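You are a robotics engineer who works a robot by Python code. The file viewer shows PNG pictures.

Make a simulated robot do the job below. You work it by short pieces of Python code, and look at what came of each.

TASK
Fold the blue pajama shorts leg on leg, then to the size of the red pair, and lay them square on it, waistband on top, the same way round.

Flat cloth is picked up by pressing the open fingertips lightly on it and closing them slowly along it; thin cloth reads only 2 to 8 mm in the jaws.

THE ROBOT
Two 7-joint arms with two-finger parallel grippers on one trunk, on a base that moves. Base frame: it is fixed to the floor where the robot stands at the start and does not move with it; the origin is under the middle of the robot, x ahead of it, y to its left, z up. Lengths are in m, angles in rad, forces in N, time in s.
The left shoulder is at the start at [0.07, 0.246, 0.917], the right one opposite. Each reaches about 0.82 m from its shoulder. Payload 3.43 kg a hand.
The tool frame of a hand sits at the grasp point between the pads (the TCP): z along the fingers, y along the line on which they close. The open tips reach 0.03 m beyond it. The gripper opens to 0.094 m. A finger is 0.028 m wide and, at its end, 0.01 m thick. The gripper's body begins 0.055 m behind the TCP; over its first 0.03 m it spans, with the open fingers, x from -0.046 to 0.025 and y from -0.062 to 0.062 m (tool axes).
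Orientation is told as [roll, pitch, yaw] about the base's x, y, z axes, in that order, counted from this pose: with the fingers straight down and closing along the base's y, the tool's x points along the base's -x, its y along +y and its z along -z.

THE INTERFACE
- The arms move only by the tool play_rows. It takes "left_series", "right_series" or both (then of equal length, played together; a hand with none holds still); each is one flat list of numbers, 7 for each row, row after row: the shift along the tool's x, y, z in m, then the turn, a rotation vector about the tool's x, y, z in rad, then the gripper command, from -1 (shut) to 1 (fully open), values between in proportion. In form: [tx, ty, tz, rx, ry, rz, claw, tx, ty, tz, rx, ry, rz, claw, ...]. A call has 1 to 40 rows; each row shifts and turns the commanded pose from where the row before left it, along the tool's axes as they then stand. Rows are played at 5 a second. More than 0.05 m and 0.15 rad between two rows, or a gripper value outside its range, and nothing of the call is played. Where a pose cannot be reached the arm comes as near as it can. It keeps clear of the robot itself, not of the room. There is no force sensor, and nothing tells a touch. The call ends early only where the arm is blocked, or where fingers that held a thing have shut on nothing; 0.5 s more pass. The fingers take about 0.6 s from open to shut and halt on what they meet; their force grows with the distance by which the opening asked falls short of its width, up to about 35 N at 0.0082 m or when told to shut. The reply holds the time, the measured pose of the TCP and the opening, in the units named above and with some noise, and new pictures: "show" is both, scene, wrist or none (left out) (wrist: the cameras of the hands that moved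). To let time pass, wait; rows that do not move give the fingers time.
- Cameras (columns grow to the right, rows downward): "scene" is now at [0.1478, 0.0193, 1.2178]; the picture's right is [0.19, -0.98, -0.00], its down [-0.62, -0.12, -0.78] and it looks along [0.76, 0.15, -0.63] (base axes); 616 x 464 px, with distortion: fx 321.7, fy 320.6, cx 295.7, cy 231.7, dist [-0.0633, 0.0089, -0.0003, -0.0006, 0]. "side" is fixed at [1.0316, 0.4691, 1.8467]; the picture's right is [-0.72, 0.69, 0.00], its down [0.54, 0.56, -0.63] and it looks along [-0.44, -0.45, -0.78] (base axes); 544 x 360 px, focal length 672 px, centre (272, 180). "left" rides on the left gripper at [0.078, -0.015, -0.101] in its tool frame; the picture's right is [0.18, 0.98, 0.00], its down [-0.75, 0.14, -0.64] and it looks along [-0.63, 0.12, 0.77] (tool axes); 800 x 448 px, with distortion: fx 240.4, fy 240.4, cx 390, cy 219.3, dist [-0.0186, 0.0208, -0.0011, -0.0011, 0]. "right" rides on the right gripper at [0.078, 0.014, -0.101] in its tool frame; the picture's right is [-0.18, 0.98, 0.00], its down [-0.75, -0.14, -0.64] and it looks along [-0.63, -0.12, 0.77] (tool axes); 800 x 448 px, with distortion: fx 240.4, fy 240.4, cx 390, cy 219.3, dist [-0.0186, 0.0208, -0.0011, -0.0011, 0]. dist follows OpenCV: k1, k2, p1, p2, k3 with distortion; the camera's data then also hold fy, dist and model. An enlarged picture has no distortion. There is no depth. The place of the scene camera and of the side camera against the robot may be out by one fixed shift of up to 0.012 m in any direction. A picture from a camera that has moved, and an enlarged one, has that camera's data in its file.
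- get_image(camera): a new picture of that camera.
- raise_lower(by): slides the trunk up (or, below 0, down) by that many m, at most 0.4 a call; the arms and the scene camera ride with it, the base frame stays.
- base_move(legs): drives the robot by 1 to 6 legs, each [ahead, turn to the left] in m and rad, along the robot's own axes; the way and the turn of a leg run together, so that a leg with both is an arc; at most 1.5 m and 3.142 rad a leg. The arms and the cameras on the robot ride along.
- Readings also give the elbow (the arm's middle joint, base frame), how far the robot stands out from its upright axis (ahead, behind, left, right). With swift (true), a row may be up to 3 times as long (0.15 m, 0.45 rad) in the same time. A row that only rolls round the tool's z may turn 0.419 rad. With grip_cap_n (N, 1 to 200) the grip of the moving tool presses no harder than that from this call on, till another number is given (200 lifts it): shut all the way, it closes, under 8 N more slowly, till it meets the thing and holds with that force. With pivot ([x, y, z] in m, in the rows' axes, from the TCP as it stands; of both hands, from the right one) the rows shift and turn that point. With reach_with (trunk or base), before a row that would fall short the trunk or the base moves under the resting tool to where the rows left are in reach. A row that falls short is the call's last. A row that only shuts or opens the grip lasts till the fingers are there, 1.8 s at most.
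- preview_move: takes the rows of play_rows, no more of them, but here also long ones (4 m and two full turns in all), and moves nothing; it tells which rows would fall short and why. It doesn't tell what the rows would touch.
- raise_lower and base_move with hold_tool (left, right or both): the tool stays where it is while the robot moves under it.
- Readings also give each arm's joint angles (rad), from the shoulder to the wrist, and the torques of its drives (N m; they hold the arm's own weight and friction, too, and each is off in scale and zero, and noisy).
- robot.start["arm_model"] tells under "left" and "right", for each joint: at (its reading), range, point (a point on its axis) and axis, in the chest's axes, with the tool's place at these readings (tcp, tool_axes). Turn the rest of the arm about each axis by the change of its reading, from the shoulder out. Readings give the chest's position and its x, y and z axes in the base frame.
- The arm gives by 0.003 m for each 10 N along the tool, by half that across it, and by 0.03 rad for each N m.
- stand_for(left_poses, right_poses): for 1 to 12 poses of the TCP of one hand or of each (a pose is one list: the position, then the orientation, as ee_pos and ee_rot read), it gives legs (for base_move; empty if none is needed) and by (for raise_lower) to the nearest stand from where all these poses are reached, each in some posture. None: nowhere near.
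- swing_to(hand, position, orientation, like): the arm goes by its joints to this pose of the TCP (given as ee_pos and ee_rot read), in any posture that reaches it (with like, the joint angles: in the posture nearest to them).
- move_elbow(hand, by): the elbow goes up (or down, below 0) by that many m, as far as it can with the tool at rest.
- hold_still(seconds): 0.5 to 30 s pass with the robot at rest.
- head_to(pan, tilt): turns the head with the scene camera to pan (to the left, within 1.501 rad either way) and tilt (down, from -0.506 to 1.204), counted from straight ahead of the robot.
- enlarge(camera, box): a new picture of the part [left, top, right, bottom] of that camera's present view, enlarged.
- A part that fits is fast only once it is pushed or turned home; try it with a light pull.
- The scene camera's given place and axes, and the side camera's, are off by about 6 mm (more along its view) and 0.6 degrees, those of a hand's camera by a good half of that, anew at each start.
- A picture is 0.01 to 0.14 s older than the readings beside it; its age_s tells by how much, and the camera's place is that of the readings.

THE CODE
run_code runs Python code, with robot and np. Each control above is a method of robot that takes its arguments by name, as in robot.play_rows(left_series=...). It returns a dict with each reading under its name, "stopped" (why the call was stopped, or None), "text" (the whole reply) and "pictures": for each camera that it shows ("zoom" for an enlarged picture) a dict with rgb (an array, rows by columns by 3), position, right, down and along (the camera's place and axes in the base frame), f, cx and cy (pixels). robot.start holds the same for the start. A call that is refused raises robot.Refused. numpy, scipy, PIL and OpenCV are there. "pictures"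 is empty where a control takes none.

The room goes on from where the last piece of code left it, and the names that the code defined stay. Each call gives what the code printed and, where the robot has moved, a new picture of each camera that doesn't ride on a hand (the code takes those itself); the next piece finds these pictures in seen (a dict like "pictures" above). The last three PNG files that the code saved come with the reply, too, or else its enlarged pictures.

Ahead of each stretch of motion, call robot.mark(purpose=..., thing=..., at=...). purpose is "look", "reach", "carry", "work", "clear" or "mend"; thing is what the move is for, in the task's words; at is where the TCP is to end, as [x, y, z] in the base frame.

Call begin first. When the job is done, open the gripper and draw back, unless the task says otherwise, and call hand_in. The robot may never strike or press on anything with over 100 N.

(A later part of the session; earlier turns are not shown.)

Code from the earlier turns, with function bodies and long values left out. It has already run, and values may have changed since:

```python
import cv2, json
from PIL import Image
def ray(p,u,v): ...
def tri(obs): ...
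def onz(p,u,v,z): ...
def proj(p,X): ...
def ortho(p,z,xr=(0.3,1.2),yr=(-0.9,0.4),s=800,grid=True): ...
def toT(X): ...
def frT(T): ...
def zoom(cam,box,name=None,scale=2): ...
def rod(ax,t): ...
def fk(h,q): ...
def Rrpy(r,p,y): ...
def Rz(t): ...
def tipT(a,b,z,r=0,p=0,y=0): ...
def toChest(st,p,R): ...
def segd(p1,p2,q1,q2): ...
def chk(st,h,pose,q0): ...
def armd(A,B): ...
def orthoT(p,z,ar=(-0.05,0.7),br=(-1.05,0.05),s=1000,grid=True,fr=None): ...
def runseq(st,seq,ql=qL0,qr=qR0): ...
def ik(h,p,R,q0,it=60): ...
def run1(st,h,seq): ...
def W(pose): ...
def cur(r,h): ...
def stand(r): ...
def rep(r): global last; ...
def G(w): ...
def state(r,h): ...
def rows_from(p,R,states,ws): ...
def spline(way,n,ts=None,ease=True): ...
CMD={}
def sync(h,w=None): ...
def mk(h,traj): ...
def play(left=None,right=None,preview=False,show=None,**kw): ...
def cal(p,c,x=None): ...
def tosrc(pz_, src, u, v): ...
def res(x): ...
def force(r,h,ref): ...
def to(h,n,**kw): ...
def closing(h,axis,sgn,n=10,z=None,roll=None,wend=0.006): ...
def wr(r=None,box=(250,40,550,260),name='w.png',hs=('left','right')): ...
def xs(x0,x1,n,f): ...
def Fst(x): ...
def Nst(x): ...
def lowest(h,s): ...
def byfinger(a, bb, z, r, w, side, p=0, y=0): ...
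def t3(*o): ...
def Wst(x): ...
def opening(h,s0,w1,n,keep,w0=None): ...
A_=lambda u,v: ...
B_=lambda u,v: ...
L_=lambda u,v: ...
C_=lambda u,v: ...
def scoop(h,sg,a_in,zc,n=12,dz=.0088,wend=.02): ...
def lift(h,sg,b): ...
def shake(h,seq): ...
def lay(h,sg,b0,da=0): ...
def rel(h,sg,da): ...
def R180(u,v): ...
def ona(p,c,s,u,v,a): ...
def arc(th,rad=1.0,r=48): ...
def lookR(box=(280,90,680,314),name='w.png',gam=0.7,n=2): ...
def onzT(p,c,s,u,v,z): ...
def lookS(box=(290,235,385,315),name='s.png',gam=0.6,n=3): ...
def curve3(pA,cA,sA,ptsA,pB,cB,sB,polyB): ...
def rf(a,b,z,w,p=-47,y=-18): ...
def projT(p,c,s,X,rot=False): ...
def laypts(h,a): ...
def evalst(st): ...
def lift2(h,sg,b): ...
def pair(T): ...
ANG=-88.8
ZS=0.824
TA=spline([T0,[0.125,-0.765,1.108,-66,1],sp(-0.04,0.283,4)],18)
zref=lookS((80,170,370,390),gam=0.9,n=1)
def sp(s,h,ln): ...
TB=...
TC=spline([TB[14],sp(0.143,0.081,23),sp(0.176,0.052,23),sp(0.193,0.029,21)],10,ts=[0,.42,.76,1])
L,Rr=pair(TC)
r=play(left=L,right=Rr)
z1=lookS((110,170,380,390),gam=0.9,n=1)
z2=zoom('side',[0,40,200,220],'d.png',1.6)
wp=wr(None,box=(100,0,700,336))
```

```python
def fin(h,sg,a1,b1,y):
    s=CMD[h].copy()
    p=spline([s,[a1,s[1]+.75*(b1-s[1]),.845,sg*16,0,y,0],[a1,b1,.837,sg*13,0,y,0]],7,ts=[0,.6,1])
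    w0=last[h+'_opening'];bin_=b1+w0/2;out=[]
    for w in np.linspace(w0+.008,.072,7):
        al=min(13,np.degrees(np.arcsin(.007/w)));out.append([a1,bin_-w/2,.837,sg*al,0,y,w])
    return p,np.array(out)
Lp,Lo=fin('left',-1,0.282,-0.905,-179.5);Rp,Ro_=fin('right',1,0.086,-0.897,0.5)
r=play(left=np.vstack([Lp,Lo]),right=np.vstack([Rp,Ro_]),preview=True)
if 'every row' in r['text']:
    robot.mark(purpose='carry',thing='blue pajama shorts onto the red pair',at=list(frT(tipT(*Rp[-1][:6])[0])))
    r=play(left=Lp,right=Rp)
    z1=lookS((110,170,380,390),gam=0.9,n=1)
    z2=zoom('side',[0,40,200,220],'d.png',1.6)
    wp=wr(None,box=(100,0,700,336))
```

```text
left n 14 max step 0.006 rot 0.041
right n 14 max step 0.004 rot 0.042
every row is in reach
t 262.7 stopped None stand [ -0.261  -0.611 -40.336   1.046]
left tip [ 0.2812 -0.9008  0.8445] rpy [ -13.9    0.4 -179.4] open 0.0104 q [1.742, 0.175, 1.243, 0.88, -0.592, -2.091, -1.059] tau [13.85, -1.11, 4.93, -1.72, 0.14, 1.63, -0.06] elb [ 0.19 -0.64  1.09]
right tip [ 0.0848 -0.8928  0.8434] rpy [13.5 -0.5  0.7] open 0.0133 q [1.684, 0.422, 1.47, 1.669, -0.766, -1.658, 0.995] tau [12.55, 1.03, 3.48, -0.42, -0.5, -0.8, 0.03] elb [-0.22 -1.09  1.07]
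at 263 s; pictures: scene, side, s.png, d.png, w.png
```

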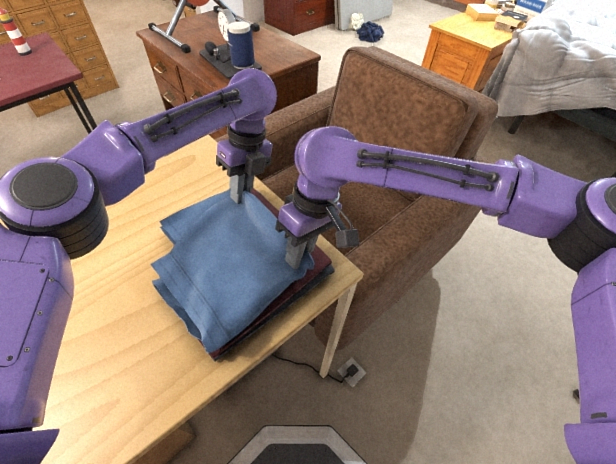

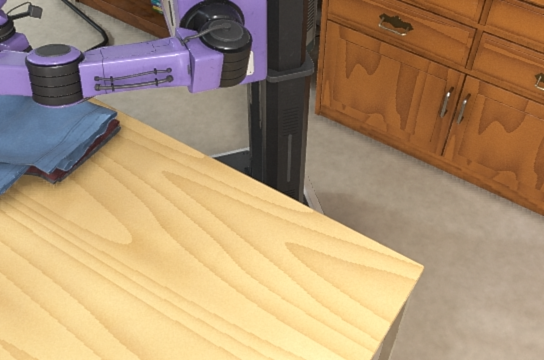

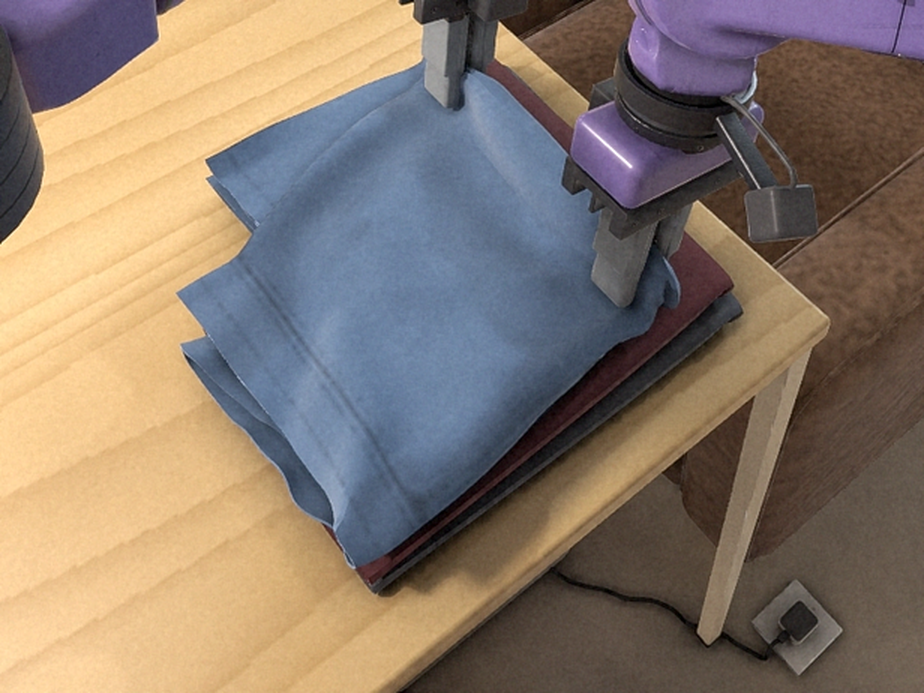

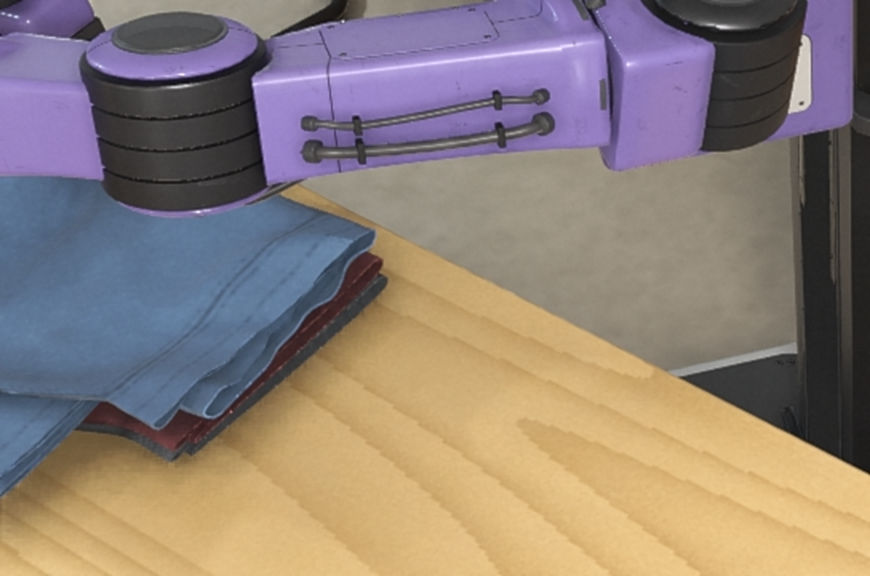

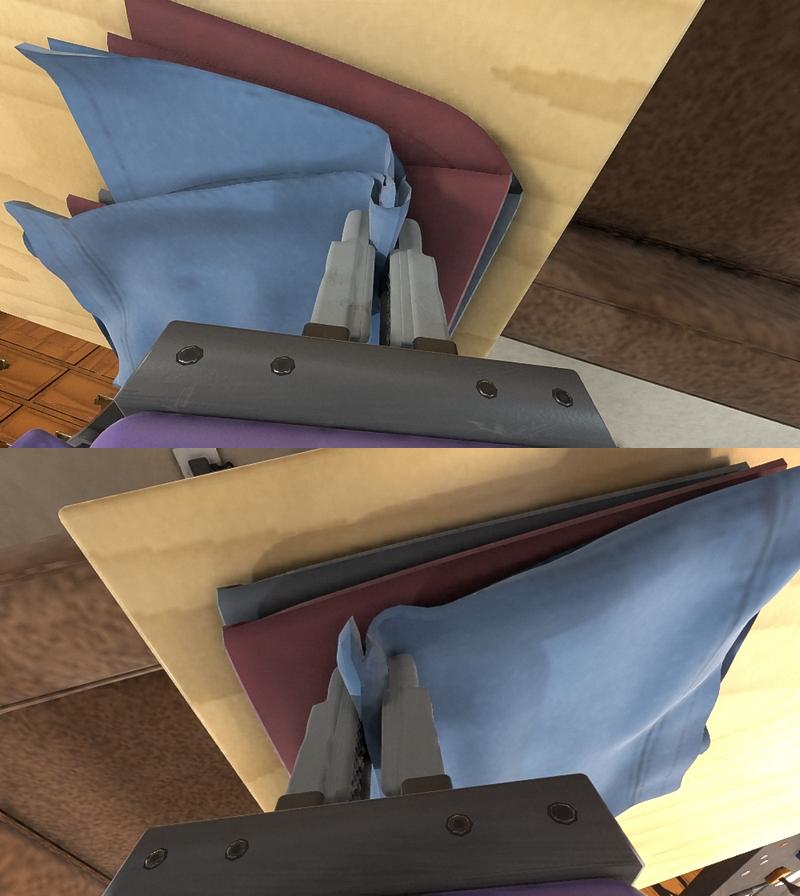

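```python
print('Lc',t3((z1,'scene',1.5,176,294),(z2,'side',1.6,160,429)))
print('Uc',t3((z1,'scene',1.5,181,346),(z2,'side',1.6,211,418)),t3((z1,'scene',1.5,181,346),(wp[0],'left',1,5,203)))
print('S',t3((z1,'scene',1.5,355,569),(z2,'side',1.6,374,232)))
print('hem1',t3((z1,'scene',1.5,205,160),(wp[0],'left',1,14,47)),'hem2',t3((z1,'scene',1.5,206,178),(wp[0],'left',1,49,39)))
print('red wb near',t3((z1,'scene',1.5,372,585),(z2,'side',1.6,381,262)),'red nose near',t3((z1,'scene',1.5,733,288),(wp[1],'right',1,222,628-448)))
print('blue nose R',t3((z1,'scene',1.5,675,308),(wp[1],'right',1,352,616-448)))
```

```text
Lc (array([ 0.2369, -0.6816,  0.8519]), [0.001, 0.001])
Uc (array([ 0.2095, -0.669 ,  0.8428]), [0.001, 0.001]) (array([ 0.2227, -0.6634,  0.8404]), [0.0104, 0.0104])
S (array([ 0.0372, -0.6845,  0.8472]), [0.0018, 0.0018])
hem1 (array([ 0.3234, -0.7382,  0.8542]), [0.003, 0.003]) hem2 (array([ 0.3257, -0.7338,  0.8366]), [0.0027, 0.0027])
red wb near (array([ 0.0364, -0.6866,  0.8173]), [0.0015, 0.0015]) red nose near (array([ 0.0488, -0.9541,  0.8145]), [0.0003, 0.0003])
blue nose R (array([ 0.0447, -0.899 ,  0.8543]), [0.0007, 0.0007])
at 263 s; pictures: none, as the robot has not moved
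```

```python
Lo[:,2]=0.8455;Ro_[:,2]=0.8445
l0=CMD['left'].copy();l0[2]=0.846;r0=CMD['right'].copy();r0[2]=0.845;r0[1]=-0.895;Ro_[:,1]+=0.002
robot.mark(purpose='clear',thing='blue pajama shorts',at=list(frT(tipT(*Ro_[-1][:6])[0])))
r=play(left=np.vstack([l0,Lo]),right=np.vstack([r0,Ro_]))
z1=lookS((110,170,380,390),gam=0.9,n=1)
wp=wr(None,box=(200,0,650,252))
```

```text
t 266.0 stopped None stand [ -0.261  -0.611 -40.336   1.045]
left tip [ 0.2823 -0.9359  0.846 ] rpy [  -5.6    0.  -179.5] open 0.0716 q [1.737, 0.178, 1.29, 0.873, -0.679, -1.927, -1.145] tau [21.5, 0.78, 7.33, -2.61, -0.04, -0.04, -0.08] elb [ 0.19 -0.64  1.08]
right tip [ 0.0857 -0.924   0.8452] rpy [5.7 0.  0.6] open 0.0727 q [1.74, 0.415, 1.431, 1.669, -0.806, -1.728, 1.042] tau [15.09, 0.2, 7.49, -1.35, -0.01, 0.03, -0.05] elb [-0.22 -1.09  1.09]
at 266 s; pictures: scene, side, s.png, w.png
```

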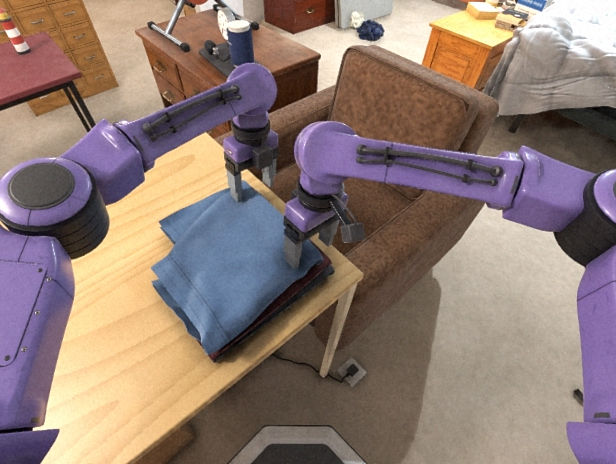

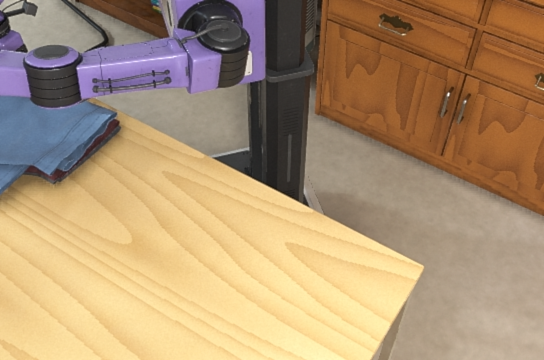

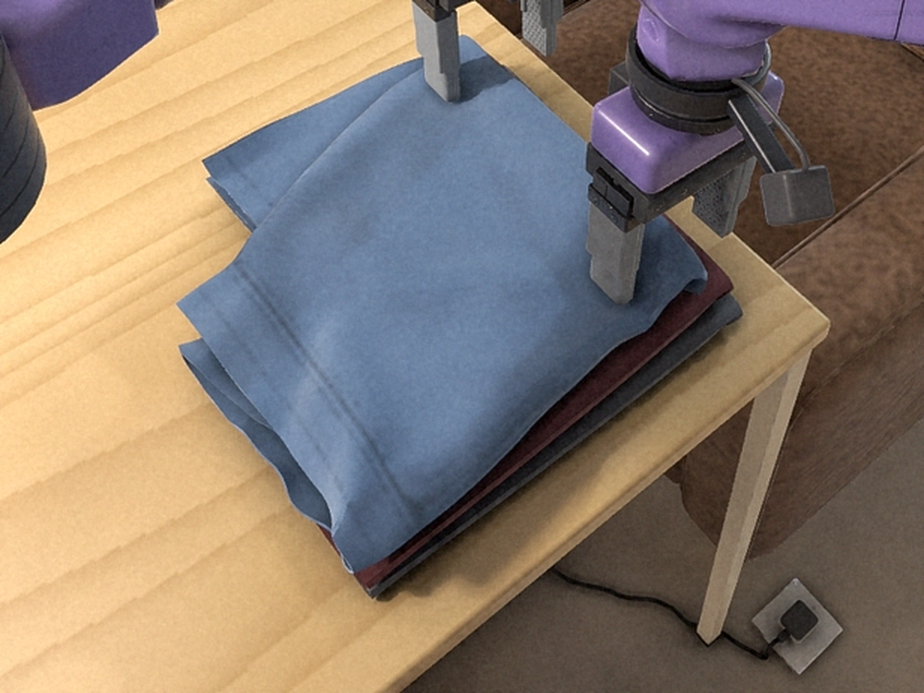

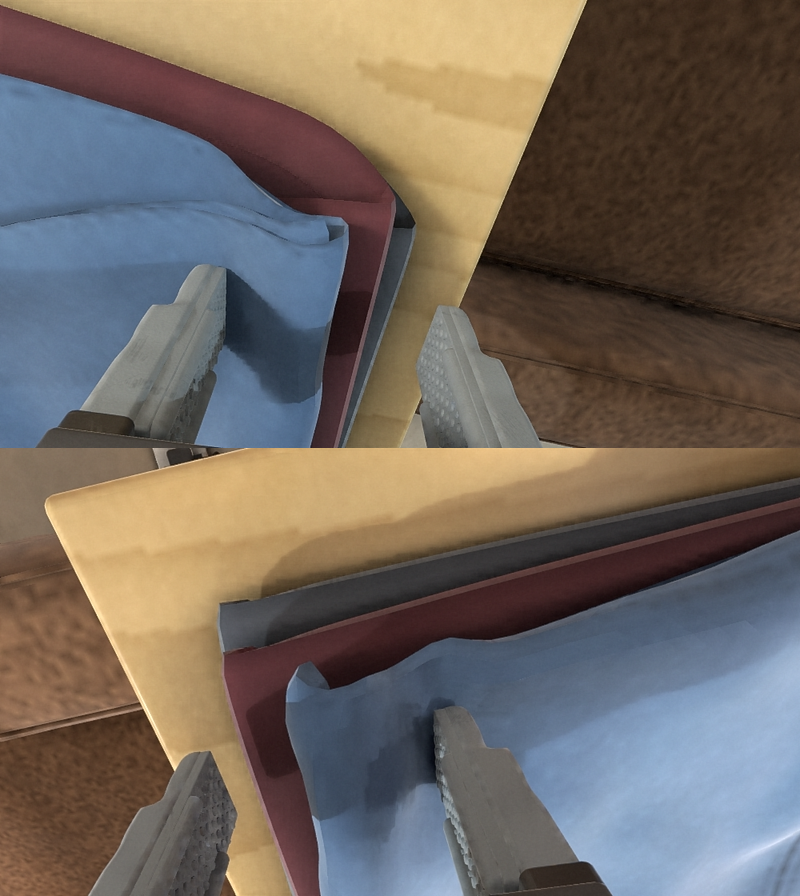

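```python
z2=zoom('side',[0,40,200,220],'d.png',1.6)
print('blue nose R',t3((z1,'scene',1.5,703,290),(wp[1],'right',1,303,663-448)))
print('blue nose L',t3((z1,'scene',1.5,466,36),(wp[0],'left',1,343,217)))
for z in(0.835,0.842):
    print(z,'L',[onzT(wp[0],'left',1,u,v,z)[:2] for u,v in[(349,230),(330,330),(321,400),(311,445)]],'R',[onzT(wp[1],'right',1,u,v-448,z)[:2] for u,v in[(286,690),(295,750),(315,820),(322,890)]])
    print('   spine',[onzT(wp[1],'right',1,u,v-448,z)[:2] for u,v in[(330,688),(440,640),(600,603),(790,538)]])
print('red L',[onzT(wp[0],'left',1,u,v,0.82)[:2] for u,v in[(394,200),(340,445)]],'R',[onzT(wp[1],'right',1,u,v-448,0.82)[:2] for u,v in[(223,654),(295,890)]])
print('Lc',t3((z1,'scene',1.5,176,303),(z2,'side',1.6,168,429)),'Uc',onzT(z1,'scene',1.5,178,347,0.842),'S',onzT(z1,'scene',1.5,354,574,0.845))
Image.fromarray(orthoT(cal(z1,'scene'),0.843,(0,0.42),(-1.05,-0.6),2000)).save('o.png')
```

```text
blue nose R (array([ 0.0479, -0.9254,  0.8448]), [0.0004, 0.0004])
blue nose L (array([ 0.3177, -0.9341,  0.8455]), [0.0053, 0.0053])
0.835 L [array([ 0.3128, -0.9318]), array([ 0.2728, -0.9325]), array([ 0.2358, -0.9351]), array([ 0.2054, -0.9352])] R [array([ 0.0583, -0.933 ]), array([ 0.0799, -0.9353]), array([ 0.1121, -0.9349]), array([ 0.1526, -0.9403])]
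   spine [array([ 0.0607, -0.9188]), array([ 0.0532, -0.8821]), array([ 0.0526, -0.8321]), array([ 0.0459, -0.7776])]
0.842 L [array([ 0.3152, -0.9318]), array([ 0.2772, -0.9325]), array([ 0.242, -0.935]), array([ 0.213 , -0.9351])] R [array([ 0.0559, -0.9324]), array([ 0.0764, -0.9346]), array([ 0.107 , -0.9342]), array([ 0.1454, -0.9393])]
   spine [array([ 0.0581, -0.9189]), array([ 0.051 , -0.8841]), array([ 0.0504, -0.8366]), array([ 0.0441, -0.7848])]
red L [array([ 0.3214, -0.945 ]), array([ 0.1937, -0.9508])] R [array([ 0.0473, -0.9519]), array([ 0.1642, -0.9557])]
Lc (array([ 0.2331, -0.6808,  0.8489]), [0.0018, 0.0018]) Uc [ 0.2117 -0.6706  0.842 ] S [ 0.0363 -0.6838  0.845 ]
at 266 s; pictures: d.png, o.png
```

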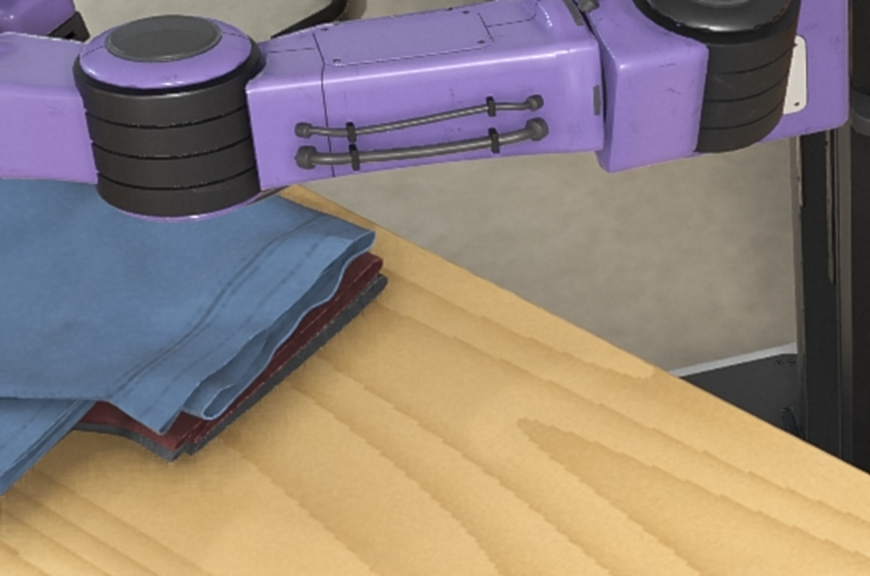

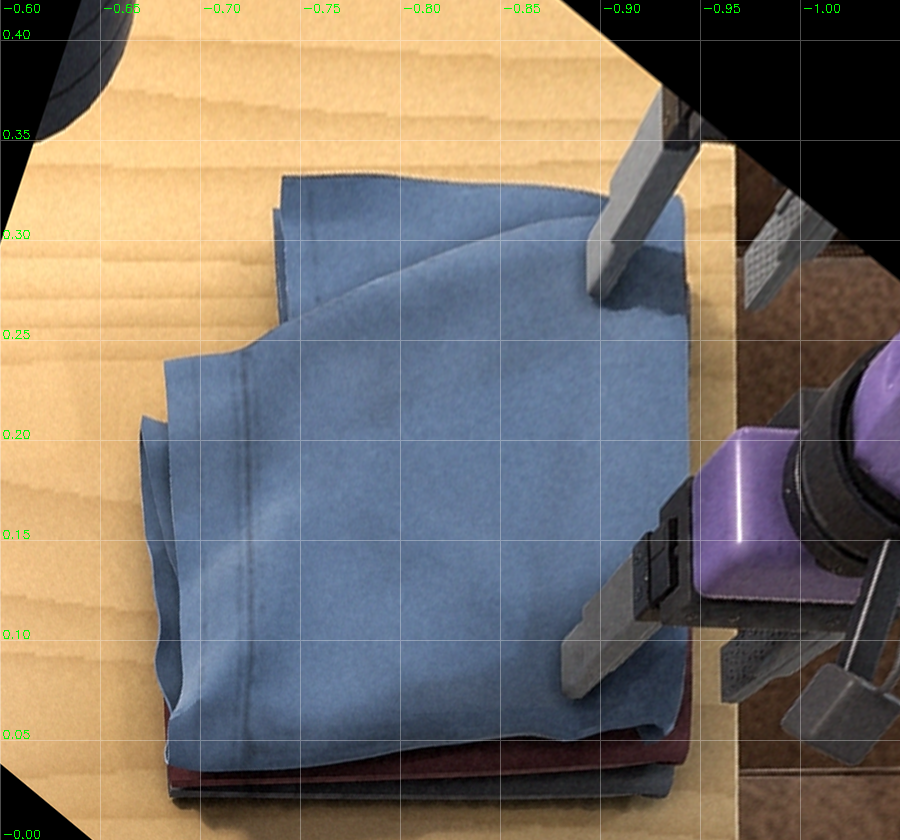

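```python
sL=CMD['left'].copy();sR=CMD['right'].copy()
L=spline([sL,sL+[0,-.003,.05,2,0,0,0],[0.30,-0.84,0.985,0,0,-165,0.08],[0.32,-0.70,1.04,0,0,-145,0.085]],16,ts=[0,.28,.65,1])
Rr=spline([sR,sR+[0,-.003,.05,-2,0,0,0],[0.03,-0.96,0.985,0,0,8,0.08],[-0.06,-1.0,1.04,0,0,20,0.085]],16,ts=[0,.28,.65,1])
r=play(left=L,right=Rr,preview=True)
if 'every row' in r['text']:
    robot.mark(purpose='clear',thing='blue pajama shorts',at=list(frT(tipT(*Rr[-1][:6])[0])))
    r=play(left=L,right=Rr)
    z1=lookS((110,170,380,390),gam=0.9,n=1)
    z2=zoom('side',[0,40,200,220],'d.png',1.6)
    wl=robot.get_image(camera='left')['pictures']['left'];wr_=robot.get_image(camera='right')['pictures']['right']
    Image.fromarray(np.vstack([wl['rgb'],wr_['rgb']])).save('w.png')
```

```text
left n 16 max step 0.036 rot 0.074
right n 16 max step 0.027 rot 0.040
every row is in reach
t 269.7 stopped None stand [ -0.261  -0.611 -40.336   1.046]
left tip [ 0.32   -0.6997  1.0398] rpy [   0.2    0.1 -144.8] open 0.0846 q [2.374, 0.934, 1.114, 1.573, -0.325, -2.229, -0.452] tau [14.45, -5.89, 8.35, -3.31, 0.08, 0.01, -0.06] elb [ 0.2  -0.4   1.18]
right tip [-0.0605 -1.      1.0398] rpy [-0.1  0.1 20.1] open 0.0835 q [2.183, 0.859, 1.522, 1.936, -0.216, -2.278, 0.904] tau [12.16, -2.23, 6.19, -3.39, 0.2, -0.06, -0.01] elb [-0.36 -1.11  1.17]
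at 270 s; pictures: scene, side, s.png, d.png, w.png
```

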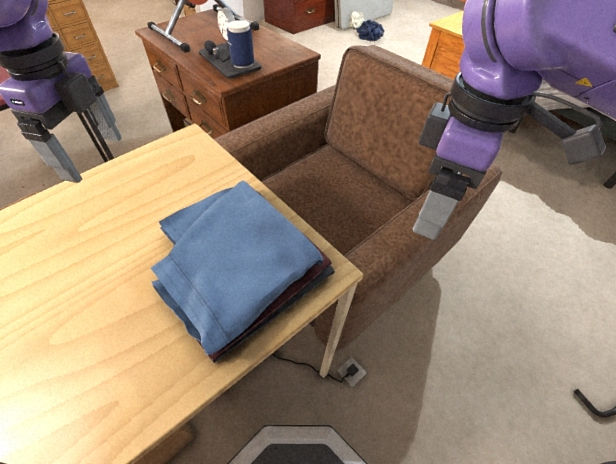

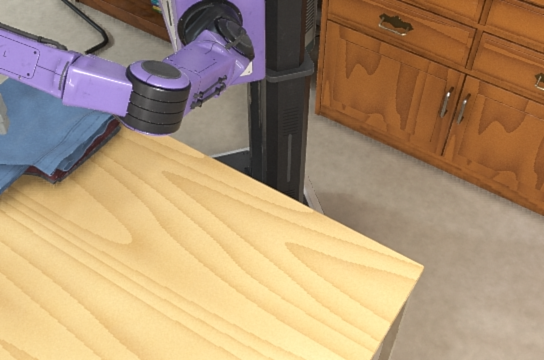

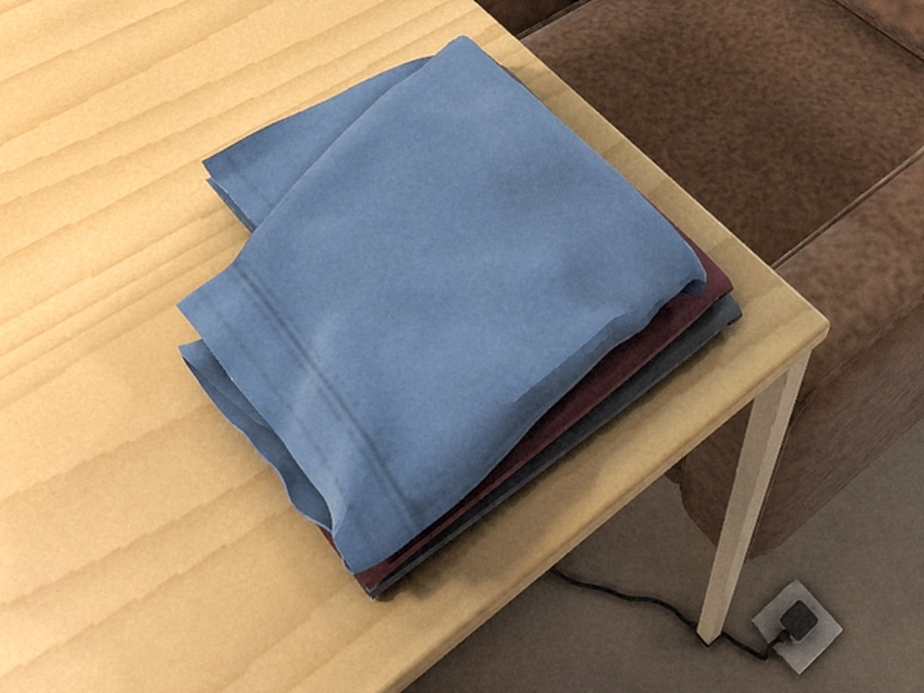

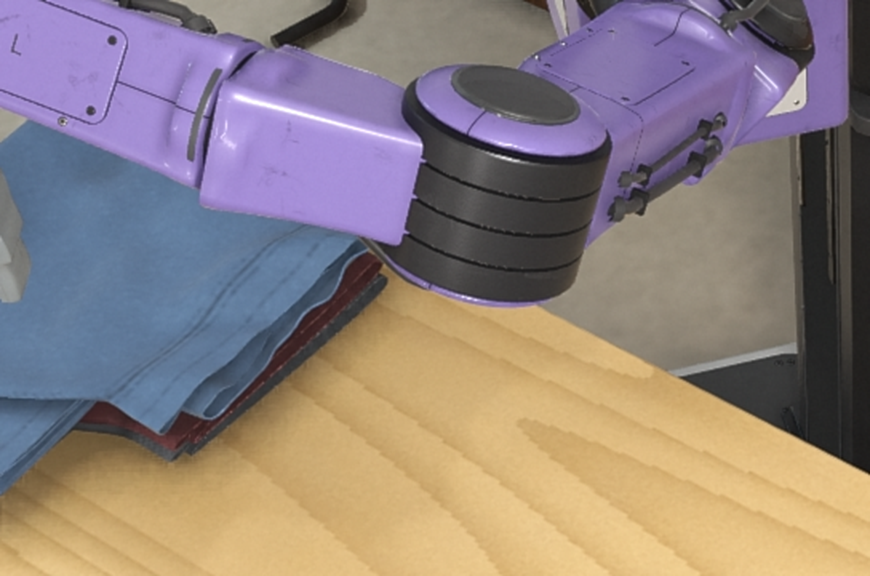

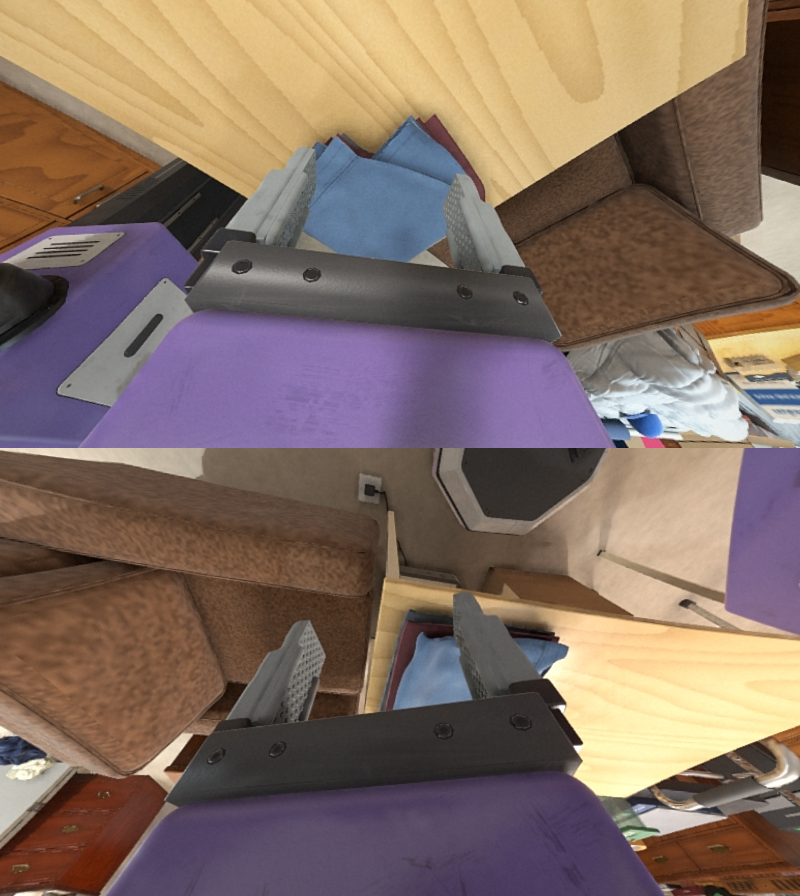

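```python
ar,br=(0,0.40),(-1.0,-0.62)
ob=orthoT(cal(z1,'scene'),0.845,ar,br,2000,grid=False);orr=orthoT(cal(zref,'scene'),0.82,ar,br,2000,grid=False)
def big(m):
    m=cv2.morphologyEx(m.astype(np.uint8),cv2.MORPH_OPEN,np.ones((5,5),np.uint8));n,l,s,c=cv2.connectedComponentsWithStats(m);k=1+np.argmax(s[1:,4]);return (l==k).astype(np.uint8),s[k],c[k]
f=ob.astype(int);mb,sb,cb=big(f[...,2]>f[...,0]+14)
f=orr.astype(int);mr,sr,cr=big((f[...,0]>f[...,1]+18)&(f[...,2]>f[...,1]-6)&(f[...,0]<200))
print('blue size',sb[2:4]/2000,'red size',sr[2:4]/2000,'centre offset (b,a)',(cb-cr)/2000,'area ratio',sb[4]/sr[4],'IoU',(mb&mr).sum()/(mb|mr).sum())
im=ob.copy();cv2.drawContours(im,cv2.findContours(mr,cv2.RETR_EXTERNAL,cv2.CHAIN_APPROX_NONE)[0],-1,(255,0,0),2);Image.fromarray(im).save('o.png')
print('red corners now',onzT(z1,'scene',1.5,733,288,0.82),onzT(z1,'scene',1.5,370,587,0.82))
zz=zoom('left',[290,95,510,275],'w.png',1.3)
```

```text
blue size [0.273  0.2965] red size [0.2755 0.308 ] centre offset (b,a) [-0.0122  0.0009] area ratio 0.9434400437786442 IoU 0.870748433698447
red corners now [ 0.0473 -0.9531  0.82  ] [ 0.0356 -0.6866  0.82  ]
at 270 s; pictures: o.png, w.png
```

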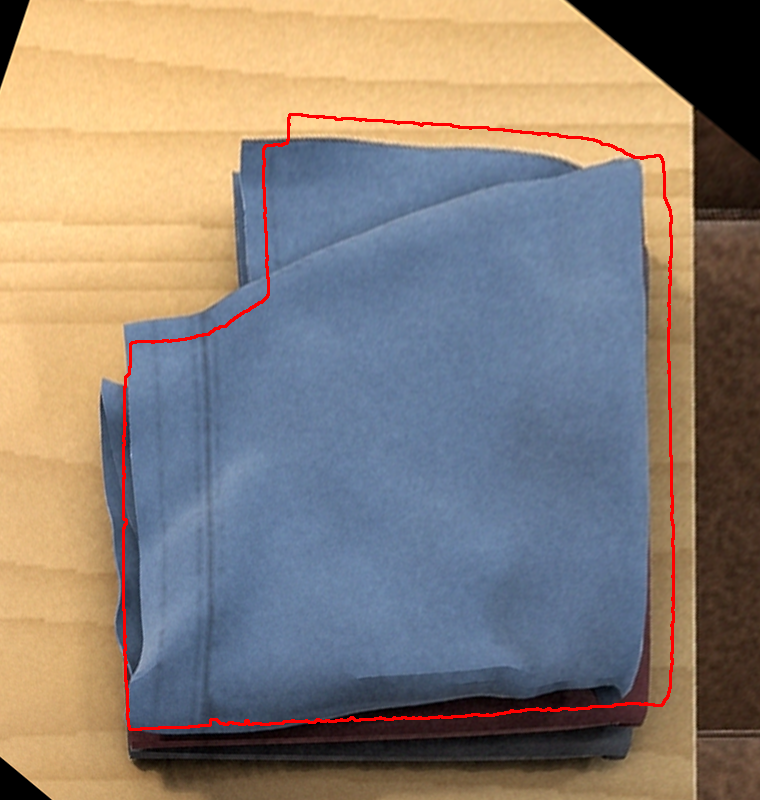

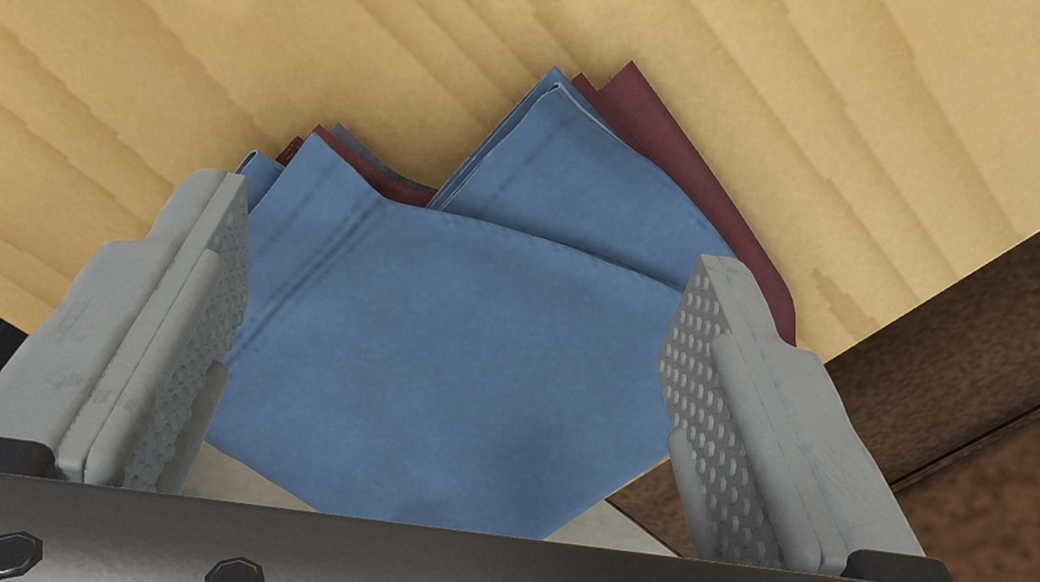

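Request:
hand_in()

```text
Handed in.
```

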